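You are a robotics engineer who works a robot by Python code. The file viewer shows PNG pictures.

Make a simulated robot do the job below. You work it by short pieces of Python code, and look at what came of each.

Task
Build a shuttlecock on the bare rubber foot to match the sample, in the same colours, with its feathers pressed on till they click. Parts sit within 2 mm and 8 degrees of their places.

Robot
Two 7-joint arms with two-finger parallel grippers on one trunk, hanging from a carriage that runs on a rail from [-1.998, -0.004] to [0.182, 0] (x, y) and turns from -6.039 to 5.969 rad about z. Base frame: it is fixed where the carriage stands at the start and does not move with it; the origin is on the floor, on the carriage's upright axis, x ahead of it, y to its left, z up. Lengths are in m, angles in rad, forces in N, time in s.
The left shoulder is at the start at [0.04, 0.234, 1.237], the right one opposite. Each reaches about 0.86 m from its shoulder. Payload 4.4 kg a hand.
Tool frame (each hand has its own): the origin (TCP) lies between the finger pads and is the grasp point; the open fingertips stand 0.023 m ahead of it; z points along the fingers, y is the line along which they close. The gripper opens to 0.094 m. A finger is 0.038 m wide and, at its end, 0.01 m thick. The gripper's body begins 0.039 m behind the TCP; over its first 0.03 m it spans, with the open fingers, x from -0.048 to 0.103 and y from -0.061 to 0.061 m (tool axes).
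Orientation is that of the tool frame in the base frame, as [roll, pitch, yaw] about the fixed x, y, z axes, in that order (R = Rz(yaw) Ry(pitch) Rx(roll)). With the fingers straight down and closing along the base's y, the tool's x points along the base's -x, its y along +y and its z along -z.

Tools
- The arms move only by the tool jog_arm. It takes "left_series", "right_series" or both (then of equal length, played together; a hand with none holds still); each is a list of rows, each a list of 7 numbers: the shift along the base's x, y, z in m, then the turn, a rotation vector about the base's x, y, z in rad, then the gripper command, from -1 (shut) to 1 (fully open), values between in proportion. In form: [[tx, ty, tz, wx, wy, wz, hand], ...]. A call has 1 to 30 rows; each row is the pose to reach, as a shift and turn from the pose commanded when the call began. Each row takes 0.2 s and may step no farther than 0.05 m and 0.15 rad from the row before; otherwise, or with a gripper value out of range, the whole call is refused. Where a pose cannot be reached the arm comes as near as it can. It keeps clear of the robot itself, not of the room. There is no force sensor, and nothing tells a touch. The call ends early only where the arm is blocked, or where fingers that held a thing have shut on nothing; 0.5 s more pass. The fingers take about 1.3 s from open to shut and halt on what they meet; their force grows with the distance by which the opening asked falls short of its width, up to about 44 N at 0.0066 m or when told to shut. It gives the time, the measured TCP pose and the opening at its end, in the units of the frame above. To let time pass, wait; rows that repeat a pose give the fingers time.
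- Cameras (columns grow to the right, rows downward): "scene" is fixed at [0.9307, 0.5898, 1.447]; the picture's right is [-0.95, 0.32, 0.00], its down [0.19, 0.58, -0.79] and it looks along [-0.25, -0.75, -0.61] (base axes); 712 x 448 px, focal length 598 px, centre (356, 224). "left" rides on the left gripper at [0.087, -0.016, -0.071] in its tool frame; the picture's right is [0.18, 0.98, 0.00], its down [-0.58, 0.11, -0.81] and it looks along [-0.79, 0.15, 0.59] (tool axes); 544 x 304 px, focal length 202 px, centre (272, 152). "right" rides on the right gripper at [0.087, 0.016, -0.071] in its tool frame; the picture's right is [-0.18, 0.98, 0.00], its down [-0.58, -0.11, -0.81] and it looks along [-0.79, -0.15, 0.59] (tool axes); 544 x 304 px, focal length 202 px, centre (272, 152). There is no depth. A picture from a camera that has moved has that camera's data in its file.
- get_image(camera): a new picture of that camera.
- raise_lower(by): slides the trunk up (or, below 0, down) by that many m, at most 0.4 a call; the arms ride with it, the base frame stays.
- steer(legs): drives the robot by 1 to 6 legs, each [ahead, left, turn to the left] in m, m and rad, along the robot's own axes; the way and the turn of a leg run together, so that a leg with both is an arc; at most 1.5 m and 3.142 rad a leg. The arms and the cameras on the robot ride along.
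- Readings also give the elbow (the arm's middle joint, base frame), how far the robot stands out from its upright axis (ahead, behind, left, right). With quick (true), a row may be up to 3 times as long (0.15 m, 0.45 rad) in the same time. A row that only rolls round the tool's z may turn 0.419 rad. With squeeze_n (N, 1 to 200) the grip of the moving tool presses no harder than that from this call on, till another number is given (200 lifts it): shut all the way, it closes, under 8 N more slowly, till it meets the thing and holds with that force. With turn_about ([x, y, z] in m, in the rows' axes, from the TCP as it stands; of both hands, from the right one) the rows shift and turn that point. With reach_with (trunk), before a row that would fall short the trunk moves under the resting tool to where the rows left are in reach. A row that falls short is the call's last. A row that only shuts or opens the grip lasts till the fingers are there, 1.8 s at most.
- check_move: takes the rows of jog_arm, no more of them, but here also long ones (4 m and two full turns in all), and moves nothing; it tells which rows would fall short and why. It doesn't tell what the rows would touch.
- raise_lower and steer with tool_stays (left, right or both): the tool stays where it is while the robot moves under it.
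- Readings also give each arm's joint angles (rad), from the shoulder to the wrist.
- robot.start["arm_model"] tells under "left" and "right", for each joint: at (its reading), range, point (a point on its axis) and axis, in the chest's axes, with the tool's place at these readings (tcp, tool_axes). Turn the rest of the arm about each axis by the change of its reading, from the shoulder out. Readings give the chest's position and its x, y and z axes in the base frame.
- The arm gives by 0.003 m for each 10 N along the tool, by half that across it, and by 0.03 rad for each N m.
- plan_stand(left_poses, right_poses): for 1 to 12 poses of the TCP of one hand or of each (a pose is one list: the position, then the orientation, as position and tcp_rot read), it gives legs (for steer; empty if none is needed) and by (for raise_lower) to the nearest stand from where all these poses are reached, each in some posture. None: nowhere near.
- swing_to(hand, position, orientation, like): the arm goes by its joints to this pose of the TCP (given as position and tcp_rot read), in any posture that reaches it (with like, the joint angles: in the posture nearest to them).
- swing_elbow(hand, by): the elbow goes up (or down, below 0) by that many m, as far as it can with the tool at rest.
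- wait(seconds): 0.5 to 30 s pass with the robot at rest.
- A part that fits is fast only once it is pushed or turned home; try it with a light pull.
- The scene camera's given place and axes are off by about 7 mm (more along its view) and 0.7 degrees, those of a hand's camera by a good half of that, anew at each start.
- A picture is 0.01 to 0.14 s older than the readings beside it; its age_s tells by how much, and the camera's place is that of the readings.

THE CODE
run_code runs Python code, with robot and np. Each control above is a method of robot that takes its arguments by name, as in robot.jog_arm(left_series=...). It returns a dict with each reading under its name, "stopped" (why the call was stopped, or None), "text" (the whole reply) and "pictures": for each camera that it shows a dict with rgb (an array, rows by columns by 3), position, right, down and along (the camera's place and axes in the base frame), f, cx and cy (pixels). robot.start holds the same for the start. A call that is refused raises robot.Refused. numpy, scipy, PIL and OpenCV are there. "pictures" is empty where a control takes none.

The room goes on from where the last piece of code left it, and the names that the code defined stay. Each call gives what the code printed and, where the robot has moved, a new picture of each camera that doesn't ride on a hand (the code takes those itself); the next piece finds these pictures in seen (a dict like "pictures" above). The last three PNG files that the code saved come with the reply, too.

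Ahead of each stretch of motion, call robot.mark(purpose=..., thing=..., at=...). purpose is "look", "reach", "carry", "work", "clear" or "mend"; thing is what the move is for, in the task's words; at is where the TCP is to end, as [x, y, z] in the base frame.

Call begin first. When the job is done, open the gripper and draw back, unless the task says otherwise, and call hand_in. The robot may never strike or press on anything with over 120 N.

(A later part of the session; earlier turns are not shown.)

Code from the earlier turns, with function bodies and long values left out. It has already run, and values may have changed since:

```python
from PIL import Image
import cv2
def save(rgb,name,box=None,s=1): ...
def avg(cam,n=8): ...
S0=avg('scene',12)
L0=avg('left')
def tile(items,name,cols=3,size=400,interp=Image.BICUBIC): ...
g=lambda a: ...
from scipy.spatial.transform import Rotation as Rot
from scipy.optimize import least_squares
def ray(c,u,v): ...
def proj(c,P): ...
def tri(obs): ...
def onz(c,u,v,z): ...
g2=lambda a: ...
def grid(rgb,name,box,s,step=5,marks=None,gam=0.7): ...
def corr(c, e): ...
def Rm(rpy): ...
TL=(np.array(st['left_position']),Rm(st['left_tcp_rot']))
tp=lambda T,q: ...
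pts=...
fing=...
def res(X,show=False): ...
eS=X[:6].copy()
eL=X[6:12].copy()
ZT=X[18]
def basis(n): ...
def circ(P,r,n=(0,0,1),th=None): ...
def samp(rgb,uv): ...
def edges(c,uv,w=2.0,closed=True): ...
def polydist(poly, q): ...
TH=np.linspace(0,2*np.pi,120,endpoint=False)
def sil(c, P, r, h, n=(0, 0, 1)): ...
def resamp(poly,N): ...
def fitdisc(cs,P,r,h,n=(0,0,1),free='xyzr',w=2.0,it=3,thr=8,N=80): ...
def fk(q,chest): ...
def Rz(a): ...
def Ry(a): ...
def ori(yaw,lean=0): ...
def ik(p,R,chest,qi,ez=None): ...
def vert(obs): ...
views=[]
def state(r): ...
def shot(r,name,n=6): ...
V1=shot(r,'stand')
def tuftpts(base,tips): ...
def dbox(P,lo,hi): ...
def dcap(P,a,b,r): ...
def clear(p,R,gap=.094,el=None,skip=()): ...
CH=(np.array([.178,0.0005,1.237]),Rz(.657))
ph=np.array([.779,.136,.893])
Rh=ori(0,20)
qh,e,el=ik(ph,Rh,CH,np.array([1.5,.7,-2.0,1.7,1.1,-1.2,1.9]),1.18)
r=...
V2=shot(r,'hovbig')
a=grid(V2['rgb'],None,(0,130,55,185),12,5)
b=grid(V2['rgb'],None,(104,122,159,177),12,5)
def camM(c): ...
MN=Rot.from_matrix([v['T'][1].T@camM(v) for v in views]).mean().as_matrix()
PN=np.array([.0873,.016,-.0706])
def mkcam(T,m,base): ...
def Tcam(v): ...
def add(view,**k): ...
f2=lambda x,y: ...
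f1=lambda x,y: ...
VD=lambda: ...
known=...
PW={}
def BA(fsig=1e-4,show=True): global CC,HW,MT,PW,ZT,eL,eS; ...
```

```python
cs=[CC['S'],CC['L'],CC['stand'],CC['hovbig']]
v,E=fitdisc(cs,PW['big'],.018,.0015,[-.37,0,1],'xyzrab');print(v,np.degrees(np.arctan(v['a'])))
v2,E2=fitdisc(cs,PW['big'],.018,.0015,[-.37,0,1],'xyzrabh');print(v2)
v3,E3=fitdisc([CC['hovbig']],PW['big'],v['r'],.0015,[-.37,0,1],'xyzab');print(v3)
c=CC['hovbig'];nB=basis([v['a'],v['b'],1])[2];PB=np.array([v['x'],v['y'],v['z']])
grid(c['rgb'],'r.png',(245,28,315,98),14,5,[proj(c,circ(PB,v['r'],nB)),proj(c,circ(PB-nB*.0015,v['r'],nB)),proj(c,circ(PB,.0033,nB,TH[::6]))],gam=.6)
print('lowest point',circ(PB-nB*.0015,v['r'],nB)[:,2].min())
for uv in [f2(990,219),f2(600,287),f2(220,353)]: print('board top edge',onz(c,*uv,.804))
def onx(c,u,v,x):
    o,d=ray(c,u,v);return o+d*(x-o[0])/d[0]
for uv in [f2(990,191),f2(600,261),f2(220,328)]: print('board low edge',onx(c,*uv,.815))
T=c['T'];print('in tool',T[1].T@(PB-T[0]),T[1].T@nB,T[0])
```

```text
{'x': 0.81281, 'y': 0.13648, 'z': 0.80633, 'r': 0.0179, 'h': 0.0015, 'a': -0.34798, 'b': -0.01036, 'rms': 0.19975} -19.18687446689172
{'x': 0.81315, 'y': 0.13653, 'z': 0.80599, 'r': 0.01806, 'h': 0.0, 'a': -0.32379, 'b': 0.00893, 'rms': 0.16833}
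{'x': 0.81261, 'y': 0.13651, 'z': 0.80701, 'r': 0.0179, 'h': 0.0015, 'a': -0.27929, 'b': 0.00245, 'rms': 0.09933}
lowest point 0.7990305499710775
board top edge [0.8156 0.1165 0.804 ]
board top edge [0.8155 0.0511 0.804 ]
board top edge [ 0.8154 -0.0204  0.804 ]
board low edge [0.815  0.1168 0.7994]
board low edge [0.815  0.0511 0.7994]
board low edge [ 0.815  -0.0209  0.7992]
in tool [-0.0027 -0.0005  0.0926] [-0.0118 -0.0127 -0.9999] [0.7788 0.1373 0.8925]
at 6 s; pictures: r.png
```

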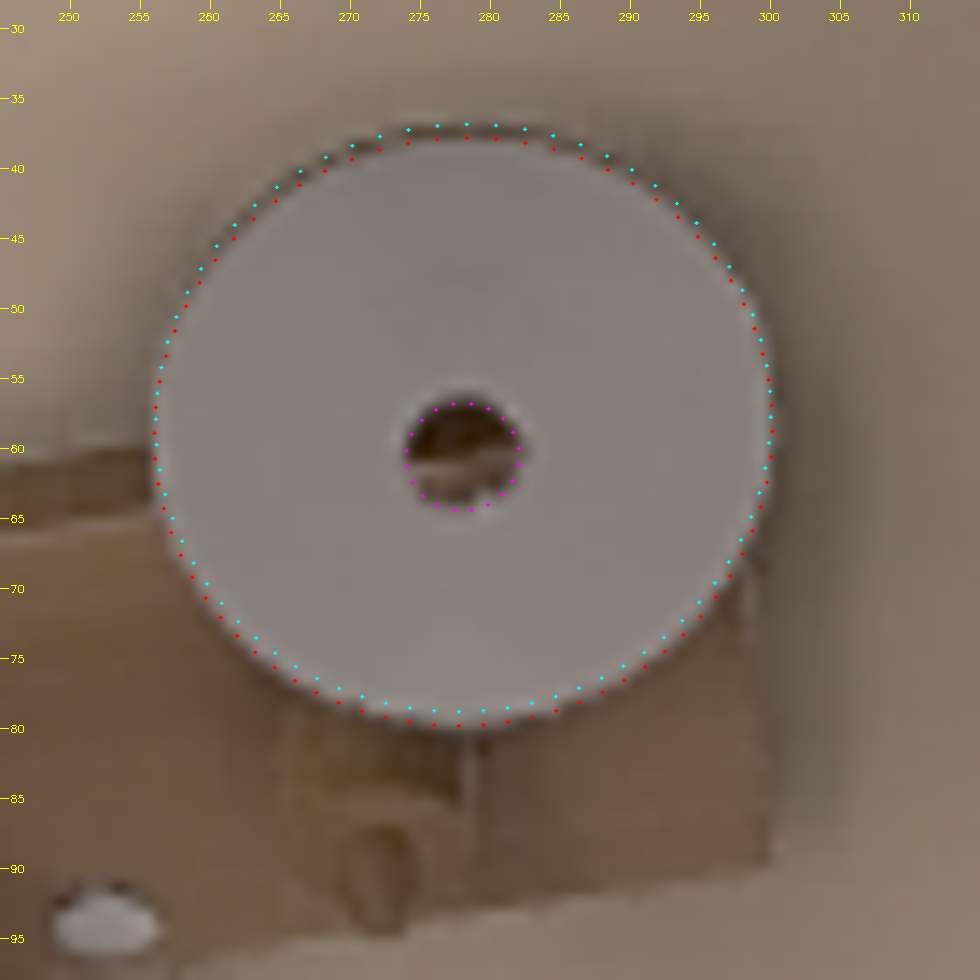

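```python
from scipy.spatial.transform import Slerp
from scipy.ndimage import gaussian_filter1d
CMD=[ph.copy(),Rh.copy(),1.0]
hg=lambda gap:float(np.clip(gap/.047-1,-1,1))
def path(wps,step=.03,astep=.11,smooth=.012,nmin=2):
    # wps: list of (p,R,hand) in commanded coordinates
    W=[tuple(CMD)]+[(np.array(w[0],float),w[1],w[2]) for w in wps]
    L=[max(np.linalg.norm(b[0]-a[0]),Rot.from_matrix(b[1]@a[1].T).magnitude()*step/astep,1e-5) for a,b in zip(W,W[1:])]
    d=np.r_[0,np.cumsum(L)]
    V=np.array([np.r_[w[0]-CMD[0],Rot.from_matrix(w[1]@CMD[1].T).as_rotvec(),w[2]] for w in W])
    s=np.linspace(0,d[-1],600);F=np.stack([np.interp(s,d,V[:,k]) for k in range(7)],1)
    if len(W)>2 and smooth:
        G=np.vstack([2*F[0]-F[:0:-1],F,2*F[-1]-F[-2::-1]]);F=gaussian_filter1d(G,smooth/(s[1]-s[0]),axis=0)[599:1199]
    n=max(nmin,int(np.ceil(d[-1]/step+1.6)))
    w=np.ones(n)
    if n>=4:w[0]=.55;w[-1]=.25;w[-2]=.6
    elif n>1:w[-1]=.5
    u=np.cumsum(w)/w.sum()*d[-1]
    rows=np.stack([np.interp(u,s,F[:,k]) for k in range(7)],1);rows[:,6]=np.clip(rows[:,6],-1,1);rows[-1]=V[-1]
    return rows
def absrow(w): return CMD[0]+w[:3],Rot.from_rotvec(w[3:6]).as_matrix()@CMD[1]
def run(rows,**k):
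    global r
    rows=np.array(rows,float)
    r=robot.jog_arm(right_series=rows.tolist(),**k)
    CMD[0],CMD[1]=absrow(rows[-1]);CMD[2]=rows[-1,6]
    T=state(r)
    print('stopped',r['stopped'],'t',r['time_s'],'cmd',CMD[0],'read',T[0],'drot',Rot.from_matrix(T[1]@CMD[1].T).as_rotvec(),'gap',r['right_finger_gap'],'elbow',r['right_elbow'],'chest',r['chest position'],'q',r['right_joint angles'])
    if r['stopped']:print(r['text'])
    return r
def Tbest(v):
    a=v['T'];b=Tcam(v);return ((a[0]+b[0])/2,Rot.from_matrix([a[1],b[1]]).mean().as_matrix())
def toolcam(v): return mkcam((np.zeros(3),np.eye(3)),MT,v)
Rg=ori(0,19);PB=np.array([.8128,.1365,.8063])
pg=PB-Rg@np.array([.001,0,.0215])
pg_cmd=pg+(ph-CC['hovbig']['T'][0])*.7;print(pg,pg_cmd)
rows=path([(pg_cmd-Rg[:,2]*.025,Rg,hg(.048)),(pg_cmd,Rg,hg(.046))],step=.016);print(rows,clear(pg,Rg,.05))
robot.mark(purpose='reach',thing='large steel washer',at=pg_cmd.tolist())
run(rows)
V3=shot(r,'atbig');print(Tcam(V3)[0])
c=toolcam(V3)
gp=r['right_finger_gap']/2
grid(V3['rgb'],'r.png',(190,60,370,190),7,10,[proj(c,circ([.001,0,.0215],.018)),proj(c,np.array([[x,y,.023] for x in np.linspace(-.0183,.0183,9) for y in(-gp,gp)]))],gam=.55)
```

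```text
[0.8067 0.1365 0.827 ] [0.8069 0.1356 0.8273]
[[ 0.0031 -0.0001 -0.0066  0.      0.0027  0.      0.8467]
 [ 0.0087 -0.0002 -0.0186  0.      0.0077  0.      0.5692]
 [ 0.0143 -0.0003 -0.0306  0.      0.0123  0.      0.3064]
 [ 0.0195 -0.0003 -0.0427  0.      0.0158  0.      0.1082]
 [ 0.0241 -0.0004 -0.0551  0.      0.0172  0.      0.0123]
 [ 0.0268 -0.0004 -0.0626  0.      0.0174  0.     -0.0131]
 [ 0.0279 -0.0004 -0.0657  0.      0.0175  0.     -0.0213]] (0.055, 'red/body')
stopped None t 7.3 cmd [0.8069 0.1356 0.8273] read [0.807  0.1349 0.8279] drot [ 0.0006 -0.0064 -0.0014] gap 0.0475 elbow [0.7168, -0.1463, 1.1339] chest [0.1784, 0.0006, 1.2374] q [1.265, 0.677, -1.843, 1.477, 0.976, -1.115, 1.717]
[0.8074 0.1373 0.8288]
at 7 s; pictures: scene, r.png
```

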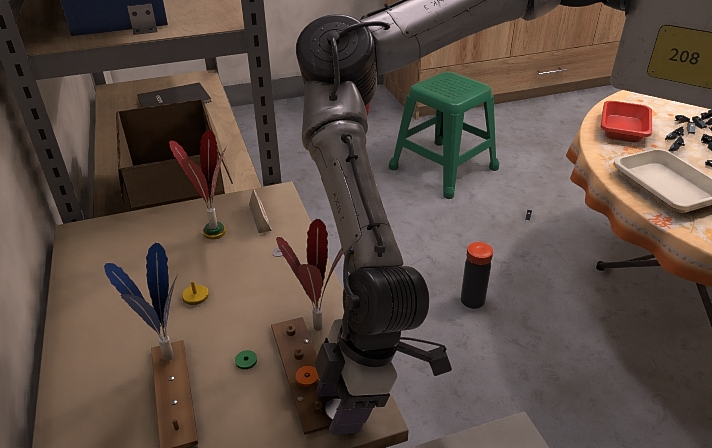

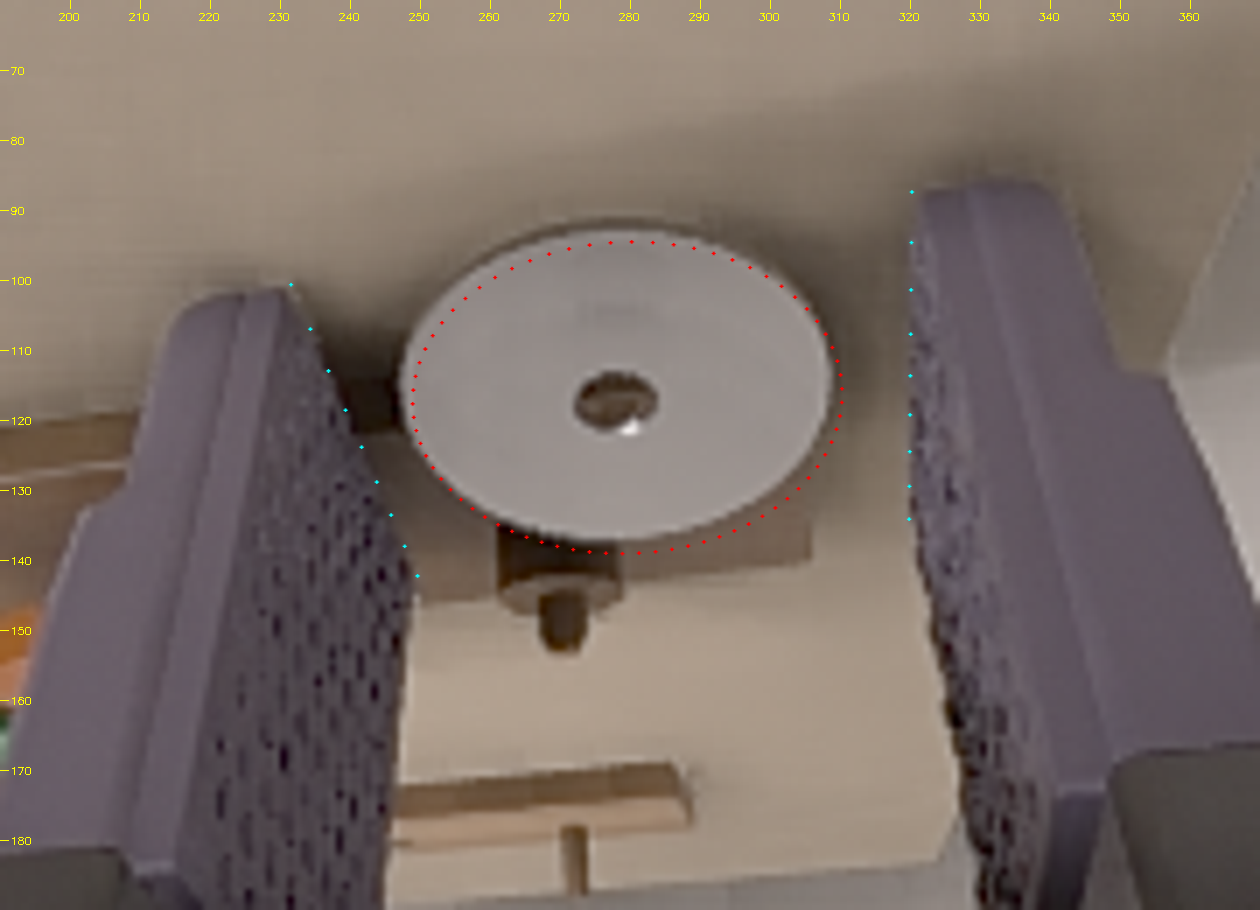

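```python
def fittop(c,P,r,n=(0,0,1),free='xyz',th=None,w=1.2,it=3,pol=None,ret=False):
    # fit the top face's rim only; pol: colour vector that is larger inside than outside
    if th is None: th=TH
    v=dict(x=P[0],y=P[1],z=P[2],r=r,a=n[0]/n[2],b=n[1]/n[2])
    mk=lambda v,t:proj(c,circ([v['x'],v['y'],v['z']],v['r'],[v['a'],v['b'],1],t))
    for i in range(it):
        uv=mk(v,th);t=mk(v,th+.01)-mk(v,th-.01);t/=np.linalg.norm(t,axis=1)[:,None];nn=np.stack([t[:,1],-t[:,0]],1)
        if ((uv-mk(v,TH).mean(0))*nn).sum()<0:nn=-nn
        s=np.arange(-(w if i==0 else 1.0),(w if i==0 else 1.0)+.01,.04)
        pr=samp(c['rgb'],uv[:,None]+s[None,:,None]*nn[:,None]);d=gaussian_filter1d(pr,5,axis=1,order=1,mode='nearest')/.04
        gr=np.linalg.norm(d,axis=2) if pol is None else -d@np.array(pol,float)
        k=gr.argmax(1);ok=(k>4)&(k<len(s)-5)&(gr.max(1)>5);e=(uv+s[k][:,None]*nn)[ok]
        def f(x):
            u=dict(v);u.update(zip(free,x));return polydist(mk(u,TH),e)
        sol=least_squares(f,[v[k] for k in free],loss='cauchy',f_scale=.2,x_scale=[.05 if k in 'ab' else .001 for k in free]);v.update(zip(free,sol.x))
    v['mad']=np.median(np.abs(sol.fun));v['n']=len(e)
    v={k:round(float(x),5) for k,x in v.items()}
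    return (v,e) if ret else v
for vv,P0 in ((V2,[-.0027,-.0005,.0926]),(V3,[.002,-.0008,.022])):
    c=toolcam(vv)
    print(fittop(c,P0,.018,free='xyzab',pol=[-.5,0,1.5],w=2.5))
    print(fittop(c,P0,.018,free='xyzab',w=2.5))
    print(fitdisc([c],P0,.018,-.0015,free='xyzab')[0])
c=toolcam(V3)
o,d=ray(c,241,122);print('board edge at finger plane',o+d*(-gp-o[1])/d[1])
print(fk(V3['q'],CH)[0],fk(V2['q'],CH)[0],Tcam(V2)[0])
grid(V3['rgb'],'l.png',(0,60,400,220),3.6,10)
```

```text
{'x': -0.00265, 'y': -0.00046, 'z': 0.09255, 'r': 0.018, 'a': 0.03665, 'b': -0.00465, 'mad': 0.0787, 'n': 120.0}
{'x': -0.00265, 'y': -0.00046, 'z': 0.09254, 'r': 0.018, 'a': 0.03803, 'b': -0.00496, 'mad': 0.078, 'n': 120.0}
{'x': -0.00321, 'y': -0.00054, 'z': 0.09275, 'r': 0.018, 'h': -0.0015, 'a': 0.0751, 'b': 0.00061, 'rms': 0.09803}
{'x': 0.00162, 'y': -0.00082, 'z': 0.02258, 'r': 0.018, 'a': 0.01762, 'b': -0.00108, 'mad': 0.07351, 'n': 120.0}
{'x': 0.00163, 'y': -0.00082, 'z': 0.02257, 'r': 0.018, 'a': 0.01801, 'b': -0.00133, 'mad': 0.04464, 'n': 120.0}
{'x': 0.00076, 'y': -0.00095, 'z': 0.02275, 'r': 0.018, 'h': -0.0015, 'a': 0.05296, 'b': 0.00189, 'rms': 0.09921}
board edge at finger plane [ 0.0014 -0.0237  0.0232]
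[0.8062 0.1369 0.8274] [0.7784 0.1366 0.8929] [0.7786 0.1374 0.8922]
at 7 s; pictures: l.png
```

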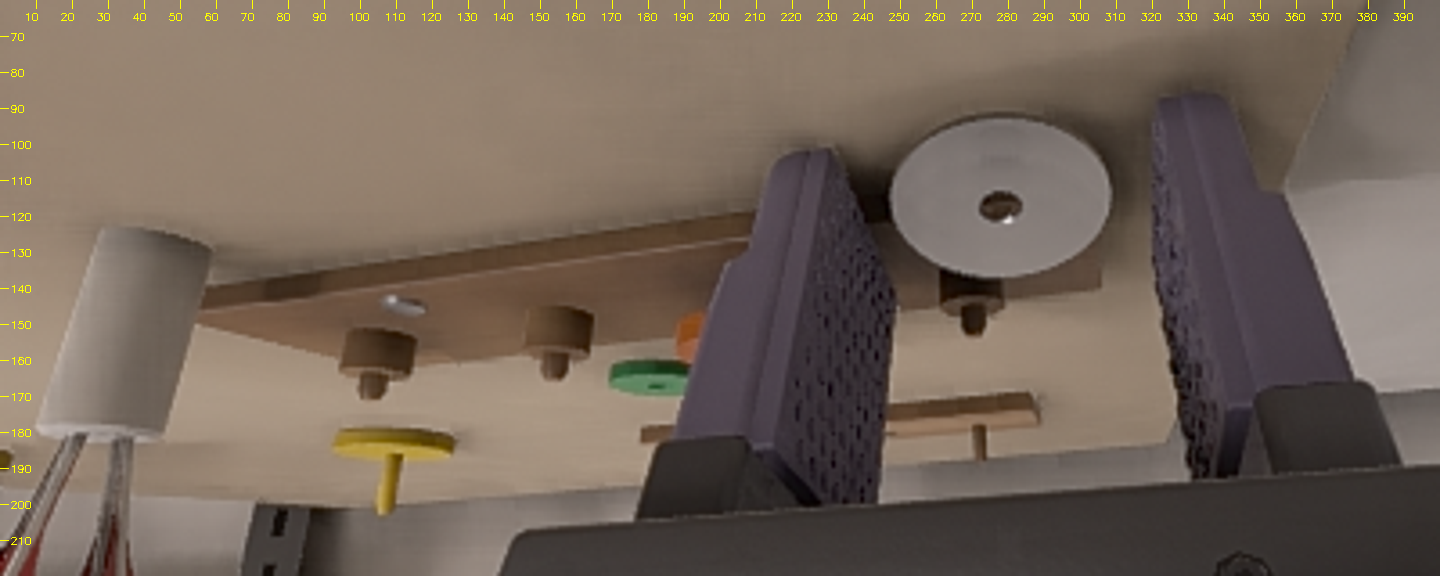

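```python
d=Rg@np.array([0,-.0007,.0016])
robot.mark(purpose='reach',thing='large steel washer',at=(CMD[0]+d).tolist())
run([np.r_[d,0,0,0,CMD[2]]])
V4=shot(r,'atbig2');print(Tcam(V4)[0],fk(V4['q'],CH)[0])
c=toolcam(V4)
print(fittop(c,[.0016,0,.0215],.018,free='xyzab',w=2.5))
grid(V4['rgb'],'r.png',(190,60,370,190),7,10,gam=.55);
```

```text
stopped None t 7.8 cmd [0.8074 0.1349 0.8258] read [0.8071 0.1349 0.8278] drot [-0.0015 -0.0064 -0.0021] gap 0.0473 elbow [0.7168, -0.1463, 1.1339] chest [0.1783, 0.0007, 1.2374] q [1.264, 0.677, -1.843, 1.475, 0.977, -1.115, 1.716]
[0.8074 0.1373 0.8287] [0.8066 0.1363 0.8268]
{'x': 0.00165, 'y': -0.0008, 'z': 0.02252, 'r': 0.018, 'a': 0.01813, 'b': 0.00022, 'mad': 0.07643, 'n': 120.0}
at 8 s; pictures: scene, r.png
```

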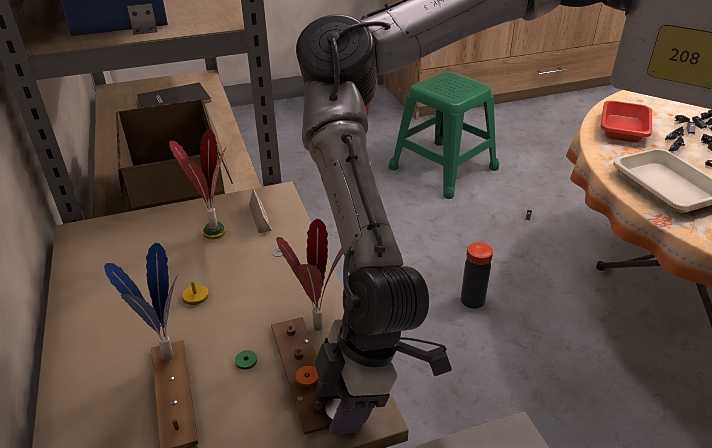

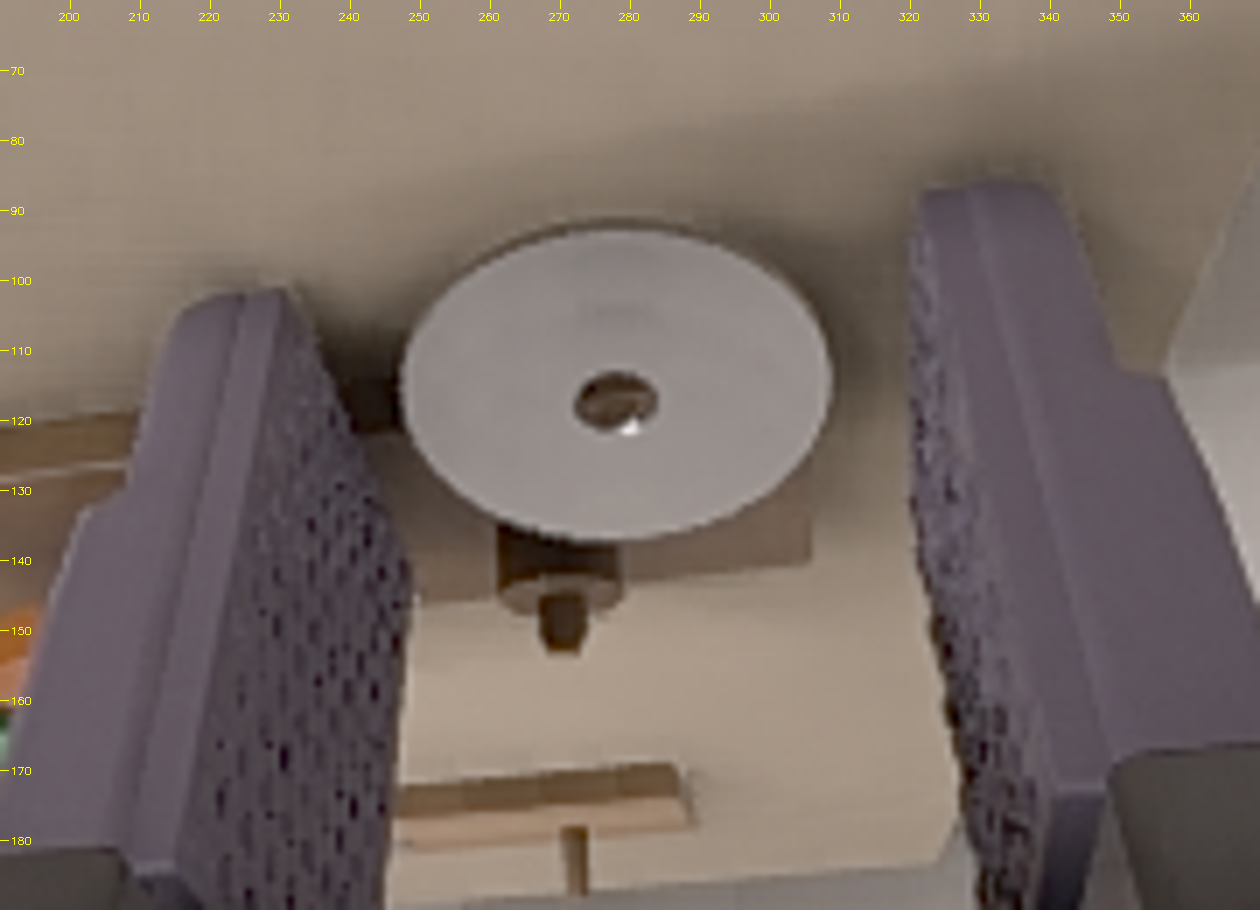

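```python
robot.mark(purpose='reach',thing='large steel washer',at=CMD[0].tolist())
run([[0,0,0,0,0,0,-1]],squeeze_n=15)
V5=shot(r,'gripbig');print(Tcam(V5)[0],fk(V5['q'],CH)[0])
c=toolcam(V5)
print(fittop(c,[.0016,0,.022],.018,free='xyzab',w=2.5))
grid(V5['rgb'],'r.png',(190,60,370,190),7,10,gam=.55);
```

```text
stopped None t 9.6 cmd [0.8074 0.1349 0.8258] read [0.8074 0.1352 0.8279] drot [-0.0034  0.0006 -0.0006] gap 0.0353 elbow [0.7168, -0.1463, 1.1339] chest [0.1784, 0.0008, 1.2374] q [1.264, 0.677, -1.841, 1.473, 0.983, -1.117, 1.707]
[0.8073 0.1384 0.8299] [0.8067 0.1362 0.8271]
{'x': 0.00287, 'y': 4e-05, 'z': 0.02083, 'r': 0.018, 'a': -0.03283, 'b': -0.12375, 'mad': 0.35575, 'n': 43.0}
at 10 s; pictures: scene, r.png
```

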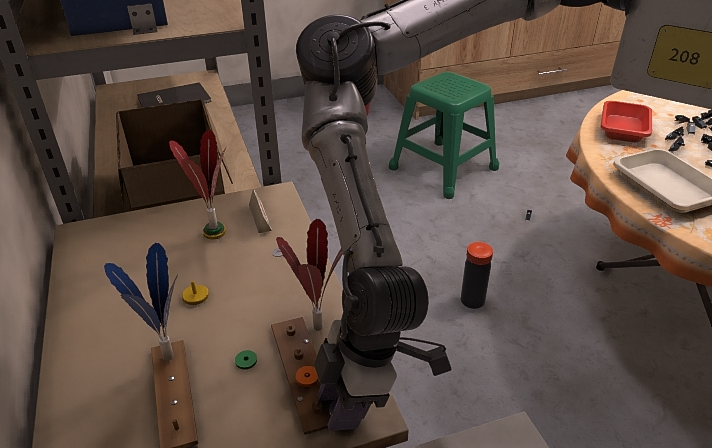

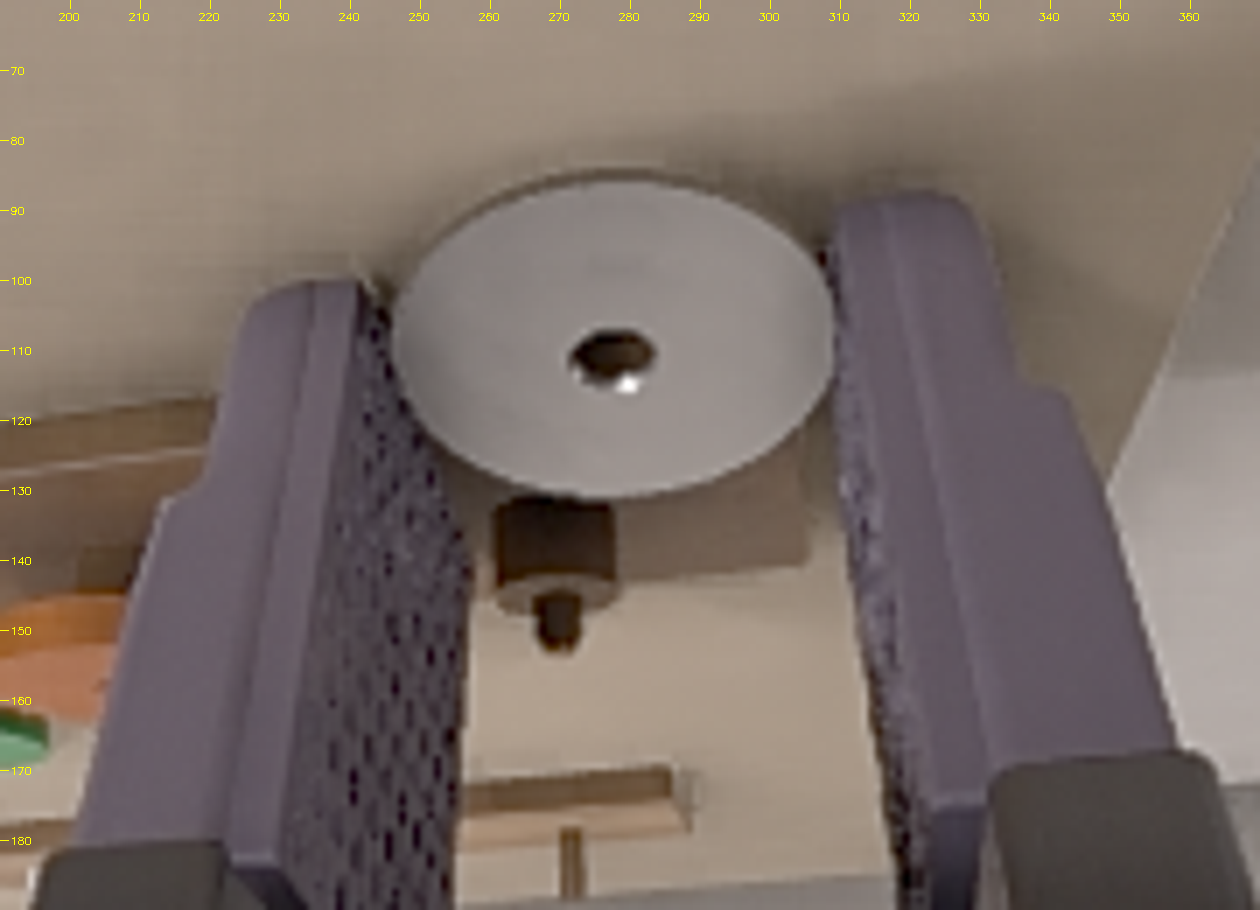

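```python
w5=fittop(c,[.006,0,.0225],.018,free='xyzab',w=2.5);print(w5)
PF=np.array([.960,-.1388,.8057])
robot.mark(purpose='carry',thing='large steel washer',at=[0.966,-0.139,0.83])
run(path([(CMD[0]-Rg[:,2]*.025,Rg,-1)],step=.014))
V6=shot(r,'liftbig');print(Tcam(V6)[0],fk(V6['q'],CH)[0])
c=toolcam(V6)
print(fittop(c,[w5['x'],w5['y'],w5['z']],.018,free='xyzab',w=2.5))
grid(V6['rgb'],'r.png',(190,60,370,190),7,10,gam=.55);
def sim(rows,gap,skip=(),dez=.5):
    q=np.array(r['right_joint angles']);e0=r['right_elbow'][2];w0=(CMD[0]+CMD[1]@[0,0,-.162])[2]
    for w in rows:
        p_,R_=absrow(w);q,e,el=ik(p_,R_,CH,q,e0+dez*((p_+R_@[0,0,-.162])[2]-w0));print(p_,round(e,4),el,np.round(q,2),clear(p_,R_,gap,el,skip))
rows=path([([.80,.13,.945],ori(0,14),-1),([.885,.06,.962],ori(0,6),-1),([.905,-.06,.962],ori(0,0),-1),([.955,-.139,.94],ori(0,0),-1),([.966,-.139,.875],ori(0,0),-1)],step=.04,smooth=.02)
sim(rows,.036)
```

```text
{'x': 0.00693, 'y': -0.00011, 'z': 0.02207, 'r': 0.018, 'a': 0.07786, 'b': 0.00545, 'mad': 0.11384, 'n': 120.0}
stopped None t 10.7 cmd [0.7993 0.1349 0.8494] read [0.7995 0.1351 0.8495] drot [0.0004 0.0006 0.0027] gap 0.0353 elbow [0.7165, -0.1596, 1.1478] chest [0.1784, 0.0005, 1.2373] q [1.29, 0.707, -1.826, 1.548, 0.984, -1.162, 1.724]
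[0.7993 0.1367 0.8497] [0.7991 0.1347 0.8485]
{'x': 0.00743, 'y': -0.00011, 'z': 0.0224, 'r': 0.018, 'a': 0.03684, 'b': -0.0008, 'mad': 0.1543, 'n': 120.0}
[0.7994 0.1338 0.8711] 0.0 [ 0.7205 -0.1631  1.1592] [ 1.33  0.73 -1.83  1.58  1.04 -1.19  1.71] (0.05, 'red/body')
[0.8    0.1316 0.9104] 0.0 [ 0.724  -0.1734  1.1796] [ 1.4   0.76 -1.8   1.63  1.12 -1.24  1.66] (0.048, 'red/body')
[0.8082 0.1235 0.941 ] 0.0 [ 0.7255 -0.1854  1.1958] [ 1.45  0.8  -1.78  1.64  1.21 -1.28  1.6 ] (0.044, 'red/body')
[0.8342 0.1018 0.9518] 0.0 [ 0.7247 -0.202   1.202 ] [ 1.46  0.85 -1.77  1.59  1.3  -1.27  1.47] (0.03, 'red/body')
[0.8639 0.0767 0.9577] 0.0 [ 0.7233 -0.2153  1.2056] [ 1.47  0.88 -1.76  1.5   1.39 -1.27  1.33] (0.028, 'red/f2')
[0.8851 0.0465 0.9615] 0.0 [ 0.7207 -0.2318  1.2079] [ 1.48  0.93 -1.75  1.44  1.46 -1.27  1.2 ] (0.042, 'red/f2')
[0.8935 0.0086 0.962 ] 0.0 [ 0.7146 -0.258   1.2084] [ 1.47  1.   -1.74  1.44  1.49 -1.28  1.12] (0.036, 'red/f2')
[ 0.9003 -0.0303  0.9619] 0.0 [ 0.7069 -0.2833  1.2084] [ 1.46  1.07 -1.73  1.43  1.53 -1.3   1.03] (0.044, 'red/f1')
[ 0.9114 -0.0672  0.9589] 0.0 [ 0.6998 -0.3017  1.207 ] [ 1.44  1.12 -1.71  1.39  1.55 -1.3   0.94] (0.039, 'blue/body')
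[ 0.9306 -0.1004  0.9507] 0.0 [ 0.6961 -0.3096  1.2029] [ 1.4   1.14 -1.69  1.31  1.57 -1.29  0.83] (0.031, 'blue/body')
[ 0.9495 -0.129   0.938 ] 0.0 [ 0.6951 -0.3103  1.1965] [ 1.37  1.14 -1.68  1.2   1.6  -1.27  0.72] (0.017, 'blue/body')
[ 0.9602 -0.1386  0.9078] 0.0 [ 0.6979 -0.2987  1.1815] [ 1.3   1.1  -1.66  1.1   1.62 -1.22  0.65] (0.021, 'blue/body')
[ 0.9643 -0.139   0.8847] 0.0 [ 0.7002 -0.2873  1.1699] [ 1.26  1.06 -1.67  1.03  1.63 -1.18  0.61] (0.021, 'blue/body')
[ 0.966 -0.139  0.875] 0.0 [ 0.7012 -0.2818  1.165 ] [ 1.24  1.05 -1.67  1.    1.64 -1.16  0.6 ] (0.021, 'blue/body')
at 11 s; pictures: scene, r.png
```

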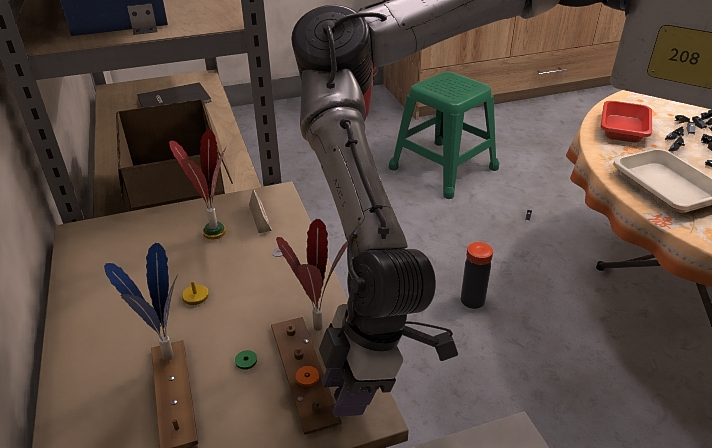

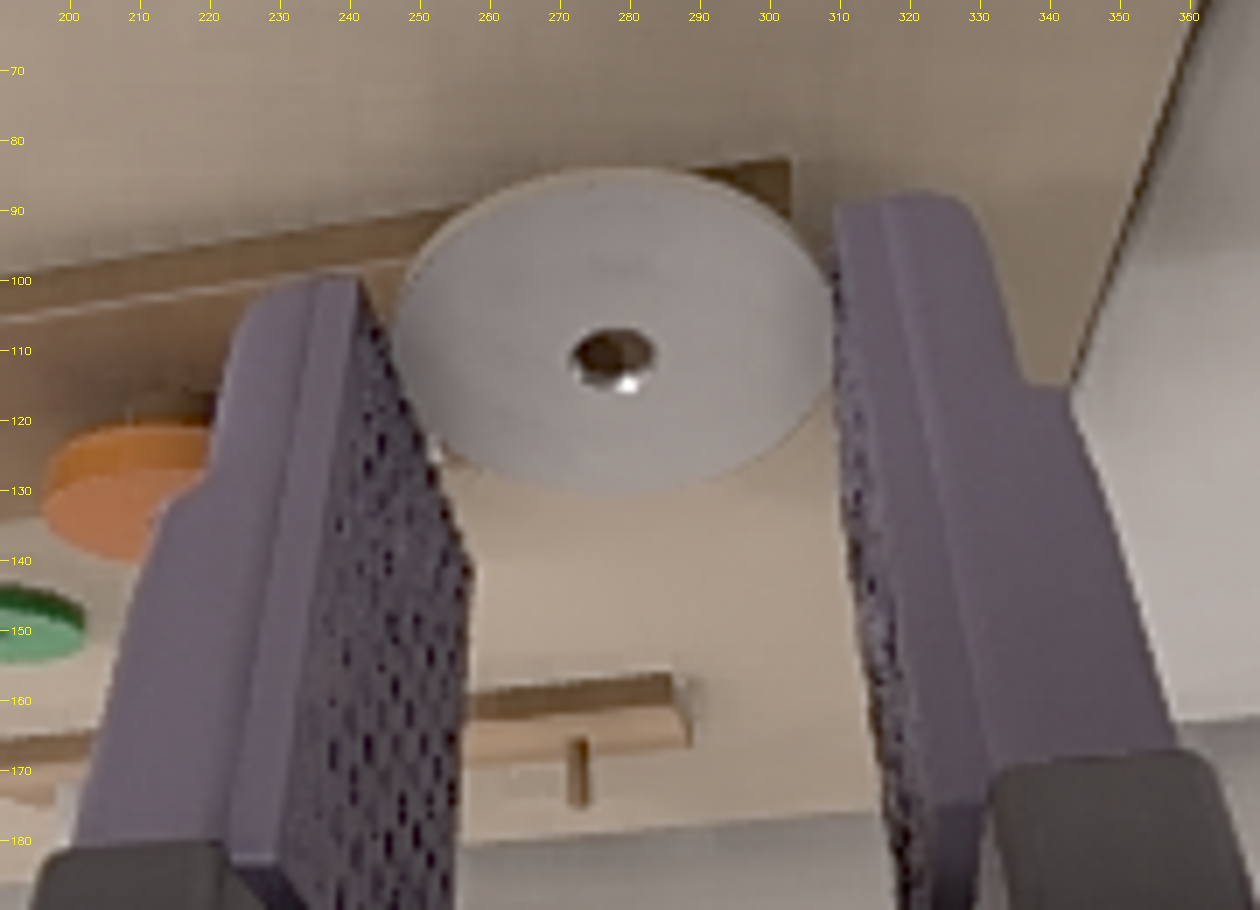

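```python
RF=ori(0,3);wq=np.array([.0074,-.0001,.0217])
ph2=np.array([.960,-.1389,.8625])-RF@wq;print(ph2)
rows=path([([.80,.13,.945],ori(0,14),-1),([.885,.06,.962],ori(0,7),-1),([.902,-.065,.962],RF,-1),([.95,-.145,.94],RF,-1),(ph2,RF,-1)],step=.04,smooth=.02)
print(robot.check_move(right_series=rows.tolist())['text'])
robot.mark(purpose='carry',thing='large steel washer',at=[ph2[0],ph2[1],0.83])
run(rows)
V7=shot(r,'hovfoot');S7=avg('scene',6);print(Tcam(V7)[0],fk(V7['q'],CH)[0])
save(g(V7['rgb']),'l.png',None,2.4)
grid(V7['rgb'],'r.png',(220,30,340,140),9,10,gam=.55);
```

```text
[ 0.9663 -0.1388  0.8846]
every row is in reach
stopped stopped in row 13 (right hand): the held thing left the tool; the commanded pose is now the measured one t 13.7 cmd [ 0.9663 -0.1388  0.8846] read [ 0.9578 -0.1418  0.9087] drot [ 0.0006  0.0054 -0.0006] gap 0.0203 elbow [0.6959, -0.3094, 1.1891] chest [0.1787, -0.0002, 1.2369] q [1.337, 1.133, -1.73, 1.161, 1.597, -1.155, 0.695]
time_s: 13.7
left_position: [0.5147, 0.5215, 1.1131]
left_tcp_rot: [3.141, 0.0, -2.484]
left_finger_gap: 0.0939
left_joint angles: [1.236, 0.548, -0.923, 1.543, 1.243, -2.011, 0.827]
left_elbow: [0.2155, 0.5428, 1.1466]
right_position: [0.9578, -0.1418, 0.9087]
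right_tcp_rot: [3.141, 0.047, 3.141]
right_finger_gap: 0.0203
right_joint angles: [1.337, 1.133, -1.73, 1.161, 1.597, -1.155, 0.695]
right_elbow: [0.6959, -0.3094, 1.1891]
right joints allow a turn about the tool's z of: [2.269, -3.665]
trunk travel left (down, up): [-0.374, 0.396]
robot x, y, heading: [0.1783, 0.0024, 0.657]
stands out: [0.64, 0.094, 0.492, 0.643]
chest position: [0.1787, -0.0002, 1.2369]
chest axes: [[0.7915, 0.6111, -0.0001], [-0.6111, 0.7915, -0.0002], [0.0, 0.0002, 1.0]]
stopped in row 13 (right hand): the held thing left the tool; the commanded pose is now the measured one
[ 0.9604 -0.1406  0.9092] [ 0.9574 -0.1418  0.9082]
at 15 s; pictures: scene, l.png, r.png
```

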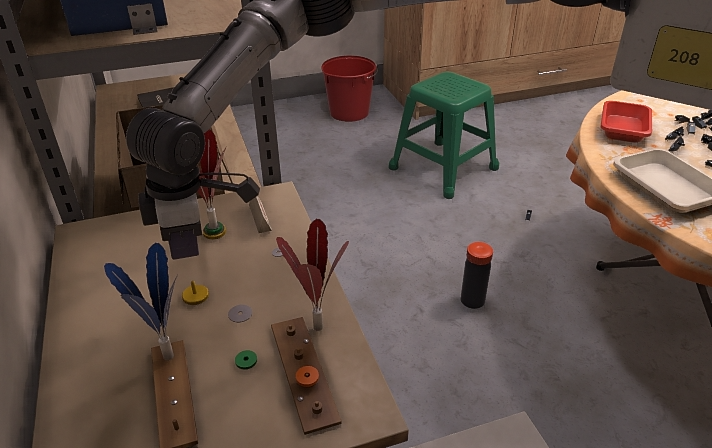

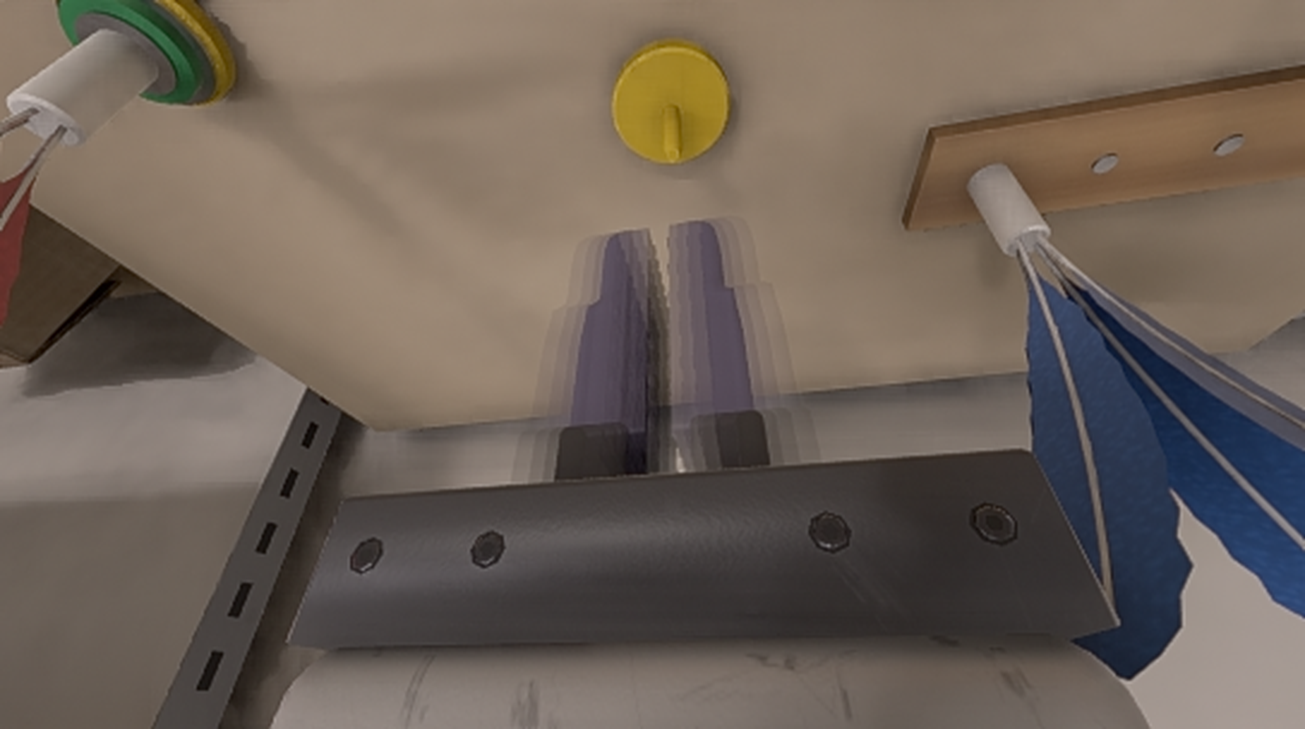

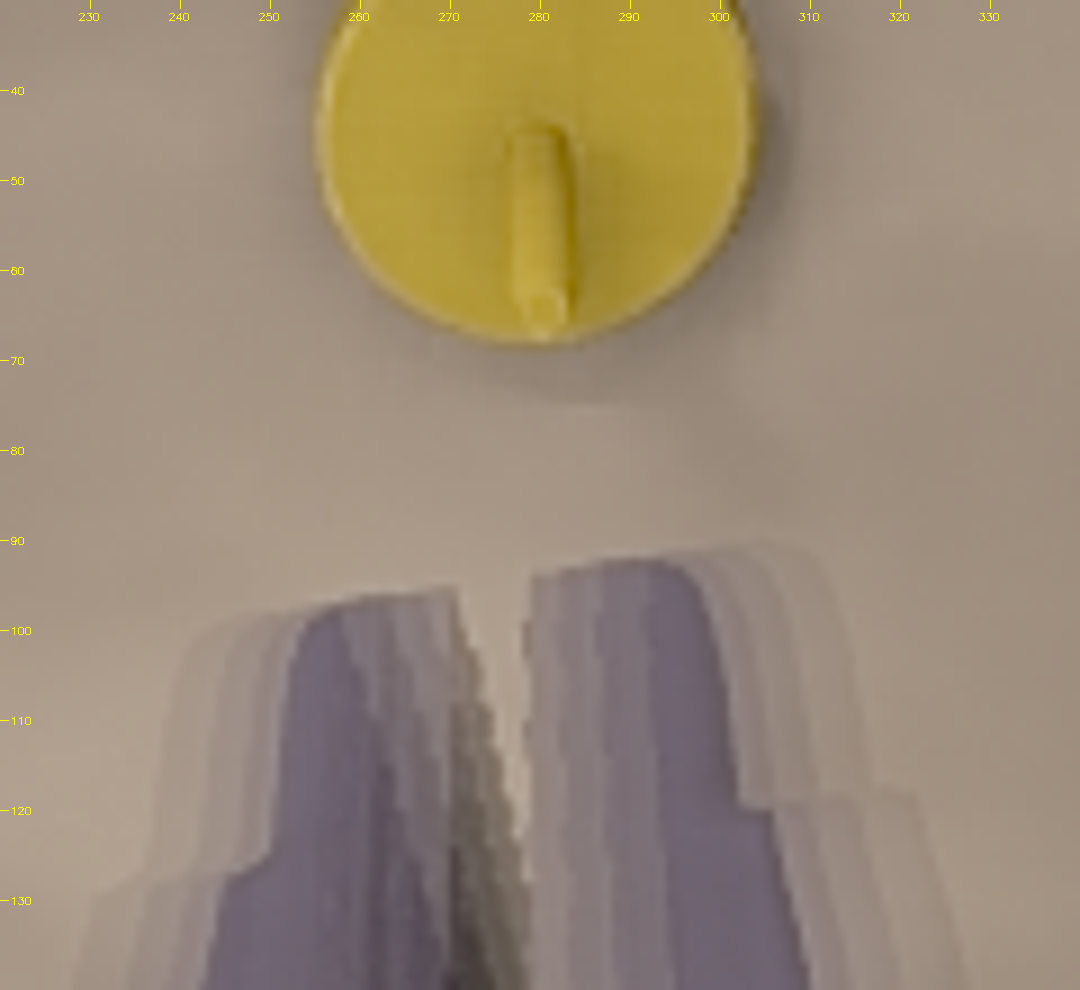

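```python
CMD[0],CMD[1]=state(r)
V7b=avg('right',6)
for k in ('T','name','gap','q','chest'):V7b[k]=V7[k]
views[-1]=V7b;V7=V7b;S7=avg('scene',8);print(Tcam(V7)[0])
ims=[grid(v['rgb'],None,(240,78,316,142),6,10,gam=.6) for v in (V4,V5,V6)]
ims2=[grid(v['rgb'],None,(268,102,287,124),24,2,gam=.8) for v in (V4,V5,V6)]
Image.fromarray(np.vstack([np.hstack(ims),np.hstack(ims2)])).save('a.png')
for v in (V4,V5,V6):
    print(np.round(v['rgb'][82:96,276:280].mean((1,2))).astype(int),np.round(v['rgb'][104:122,276:279].mean((1,2))).astype(int),np.round((v['rgb'][127:140,274:280,2]/v['rgb'][127:140,274:280,0]).mean(1),2))
dif=np.abs(S7['rgb']-S0['rgb']).max(2)
save(np.clip(np.dstack([dif]*3)*5,0,255),'l.png',(80,110,420,448),3)
grid(V7['rgb'],'r.png',(0,0,320,80),4.5,10);
```

```text
[ 0.9604 -0.1407  0.9093]
[69 69 67 64 63 60 58 57 61 31 33 81 76 71] [73 76 78 81 83 84 85 88 93 30 11 12 24 23 21 16 19 70] [0.86 0.86 0.86 0.86 0.86 0.86 0.86 0.86 0.87 0.88 0.67 0.3  0.42]
[67 71 33 33 75 80 78 77 79 80 81 82 83 83] [ 86  88  88  21   1   6   6   6   3   9  53 105  94  93  94  94  94  93] [0.86 0.86 0.86 0.87 0.66 0.28 0.32 0.33 0.32 0.32 0.36 0.38 0.39]
[51 49 78 75 77 78 79 78 80 81 82 83 84 84] [ 88  89  87  24  13   9   9   8   5  16  61 107  95  95  96  96  95  95] [0.86 0.86 0.84 0.79 0.72 0.68 0.67 0.67 0.67 0.67 0.67 0.67 0.67]
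at 15 s; pictures: a.png, l.png, r.png
```

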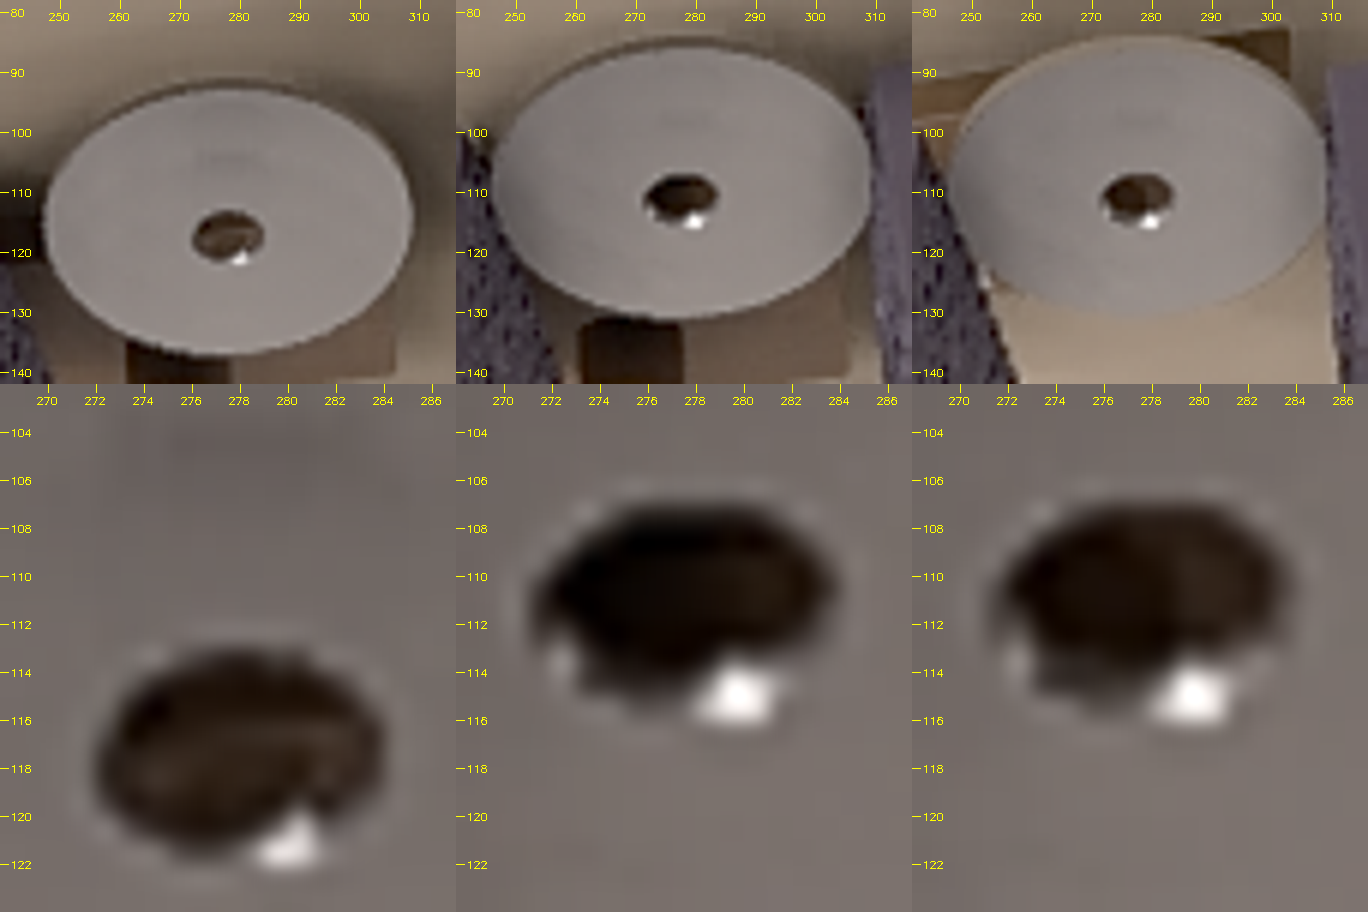

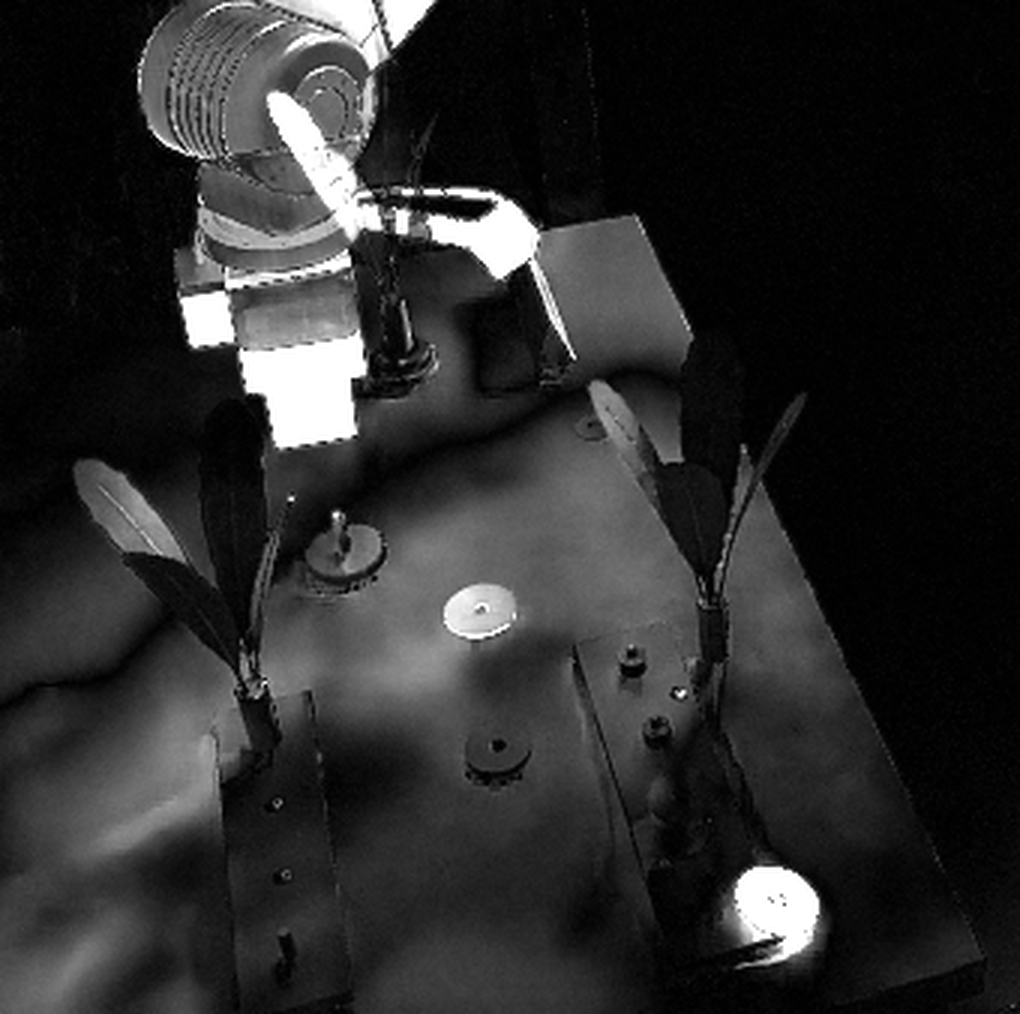

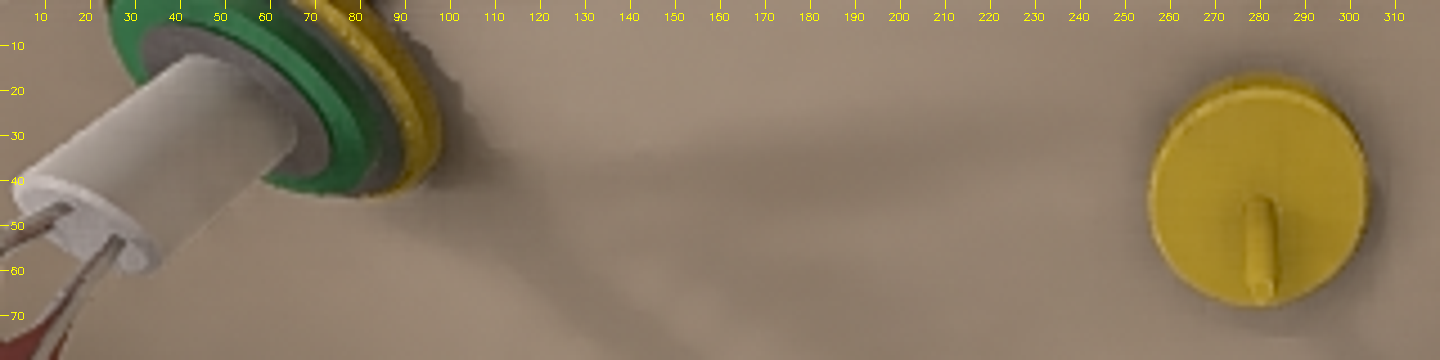

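```python
def show(v,box,s,name,step=10,gam=.6):
    c=mkcam(Tbest(v),MT,v)
    im=grid(v['rgb'],None,box,s,step,gam=gam)
    Image.fromarray(im).save(name)
def patches(v,names,name,h=8,s=16):
    c=mkcam(Tbest(v),MT,v);out=[]
    for n in names:
        u,w=proj(c,PW[n]);x,y=int(round(u)),int(round(w))
        im=grid(v['rgb'],None,(x-h,y-h,x+h,y+h),s,4,[[u,w]],gam=.6);cv2.putText(im,n,(60,2*h*s-8),0,.5,(0,0,255),1);out.append(im);print(n,round(u,1),round(w,1),'origin',x-h,y-h)
    while len(out)%5:out.append(out[0]*0)
    Image.fromarray(np.vstack([np.hstack(out[i:i+5]) for i in range(0,len(out),5)])).save(name)
patches(V7,['foottip','scr3','scr4','stube','c3'],'a.png')
patches(V3,['big','foottip','foot','screw2','b1','b2','b3','rtube'],'l.png')
cS=corr(S7,eS)
wb=fitdisc([cS],onz(cS,239.5,313.3,.8007),.018,.0015,free='xyr')[0];print(wb)
for yw in (0,15,25,35,45): print(yw,clear(np.array([wb['x'],wb['y'],.822]),ori(yw),.05),clear(np.array([wb['x'],wb['y'],.87]),ori(yw),.05),clear(np.array([.96,-.139,.83]),ori(yw),.05),clear(np.array([.96,-.139,.87]),ori(yw),.05))
```

```text
foottip 280.7 63.1 origin 273 55
scr3 461.2 67.5 origin 453 59
scr4 512.7 59.5 origin 505 52
stube 18.6 49.2 origin 11 41
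c3 154.7 179.9 origin 147 172
big 280.0 116.1 origin 272 108
foottip 106.9 201.9 origin 99 194
foot 110.1 185.1 origin 102 177
screw2 113.2 144.0 origin 105 136
b1 307.6 138.8 origin 300 131
b2 287.2 172.6 origin 279 165
b3 290.0 177.5 origin 282 169
rtube 27.7 179.1 origin 20 171
{'x': 0.90168, 'y': -0.07832, 'z': 0.8007, 'r': 0.01799, 'h': 0.0015, 'a': 0.0, 'b': 0.0, 'rms': 0.10194}
0 (0.0, 'red/cam') (0.0, 'red/cam') (0.024, 'blue/wrist') (0.021, 'blue/body')
15 (0.013, 'red/cam') (0.011, 'red/cam') (0.024, 'blue/wrist') (0.02, 'blue/body')
25 (0.023, 'red/wrist') (0.019, 'red/body') (0.024, 'blue/wrist') (0.024, 'blue/body')
35 (0.023, 'red/wrist') (0.021, 'red/body') (0.024, 'blue/wrist') (0.029, 'blue/box')
45 (0.023, 'red/wrist') (0.025, 'red/body') (0.024, 'blue/wrist') (0.027, 'blue/box')
at 15 s; pictures: a.png, l.png
```

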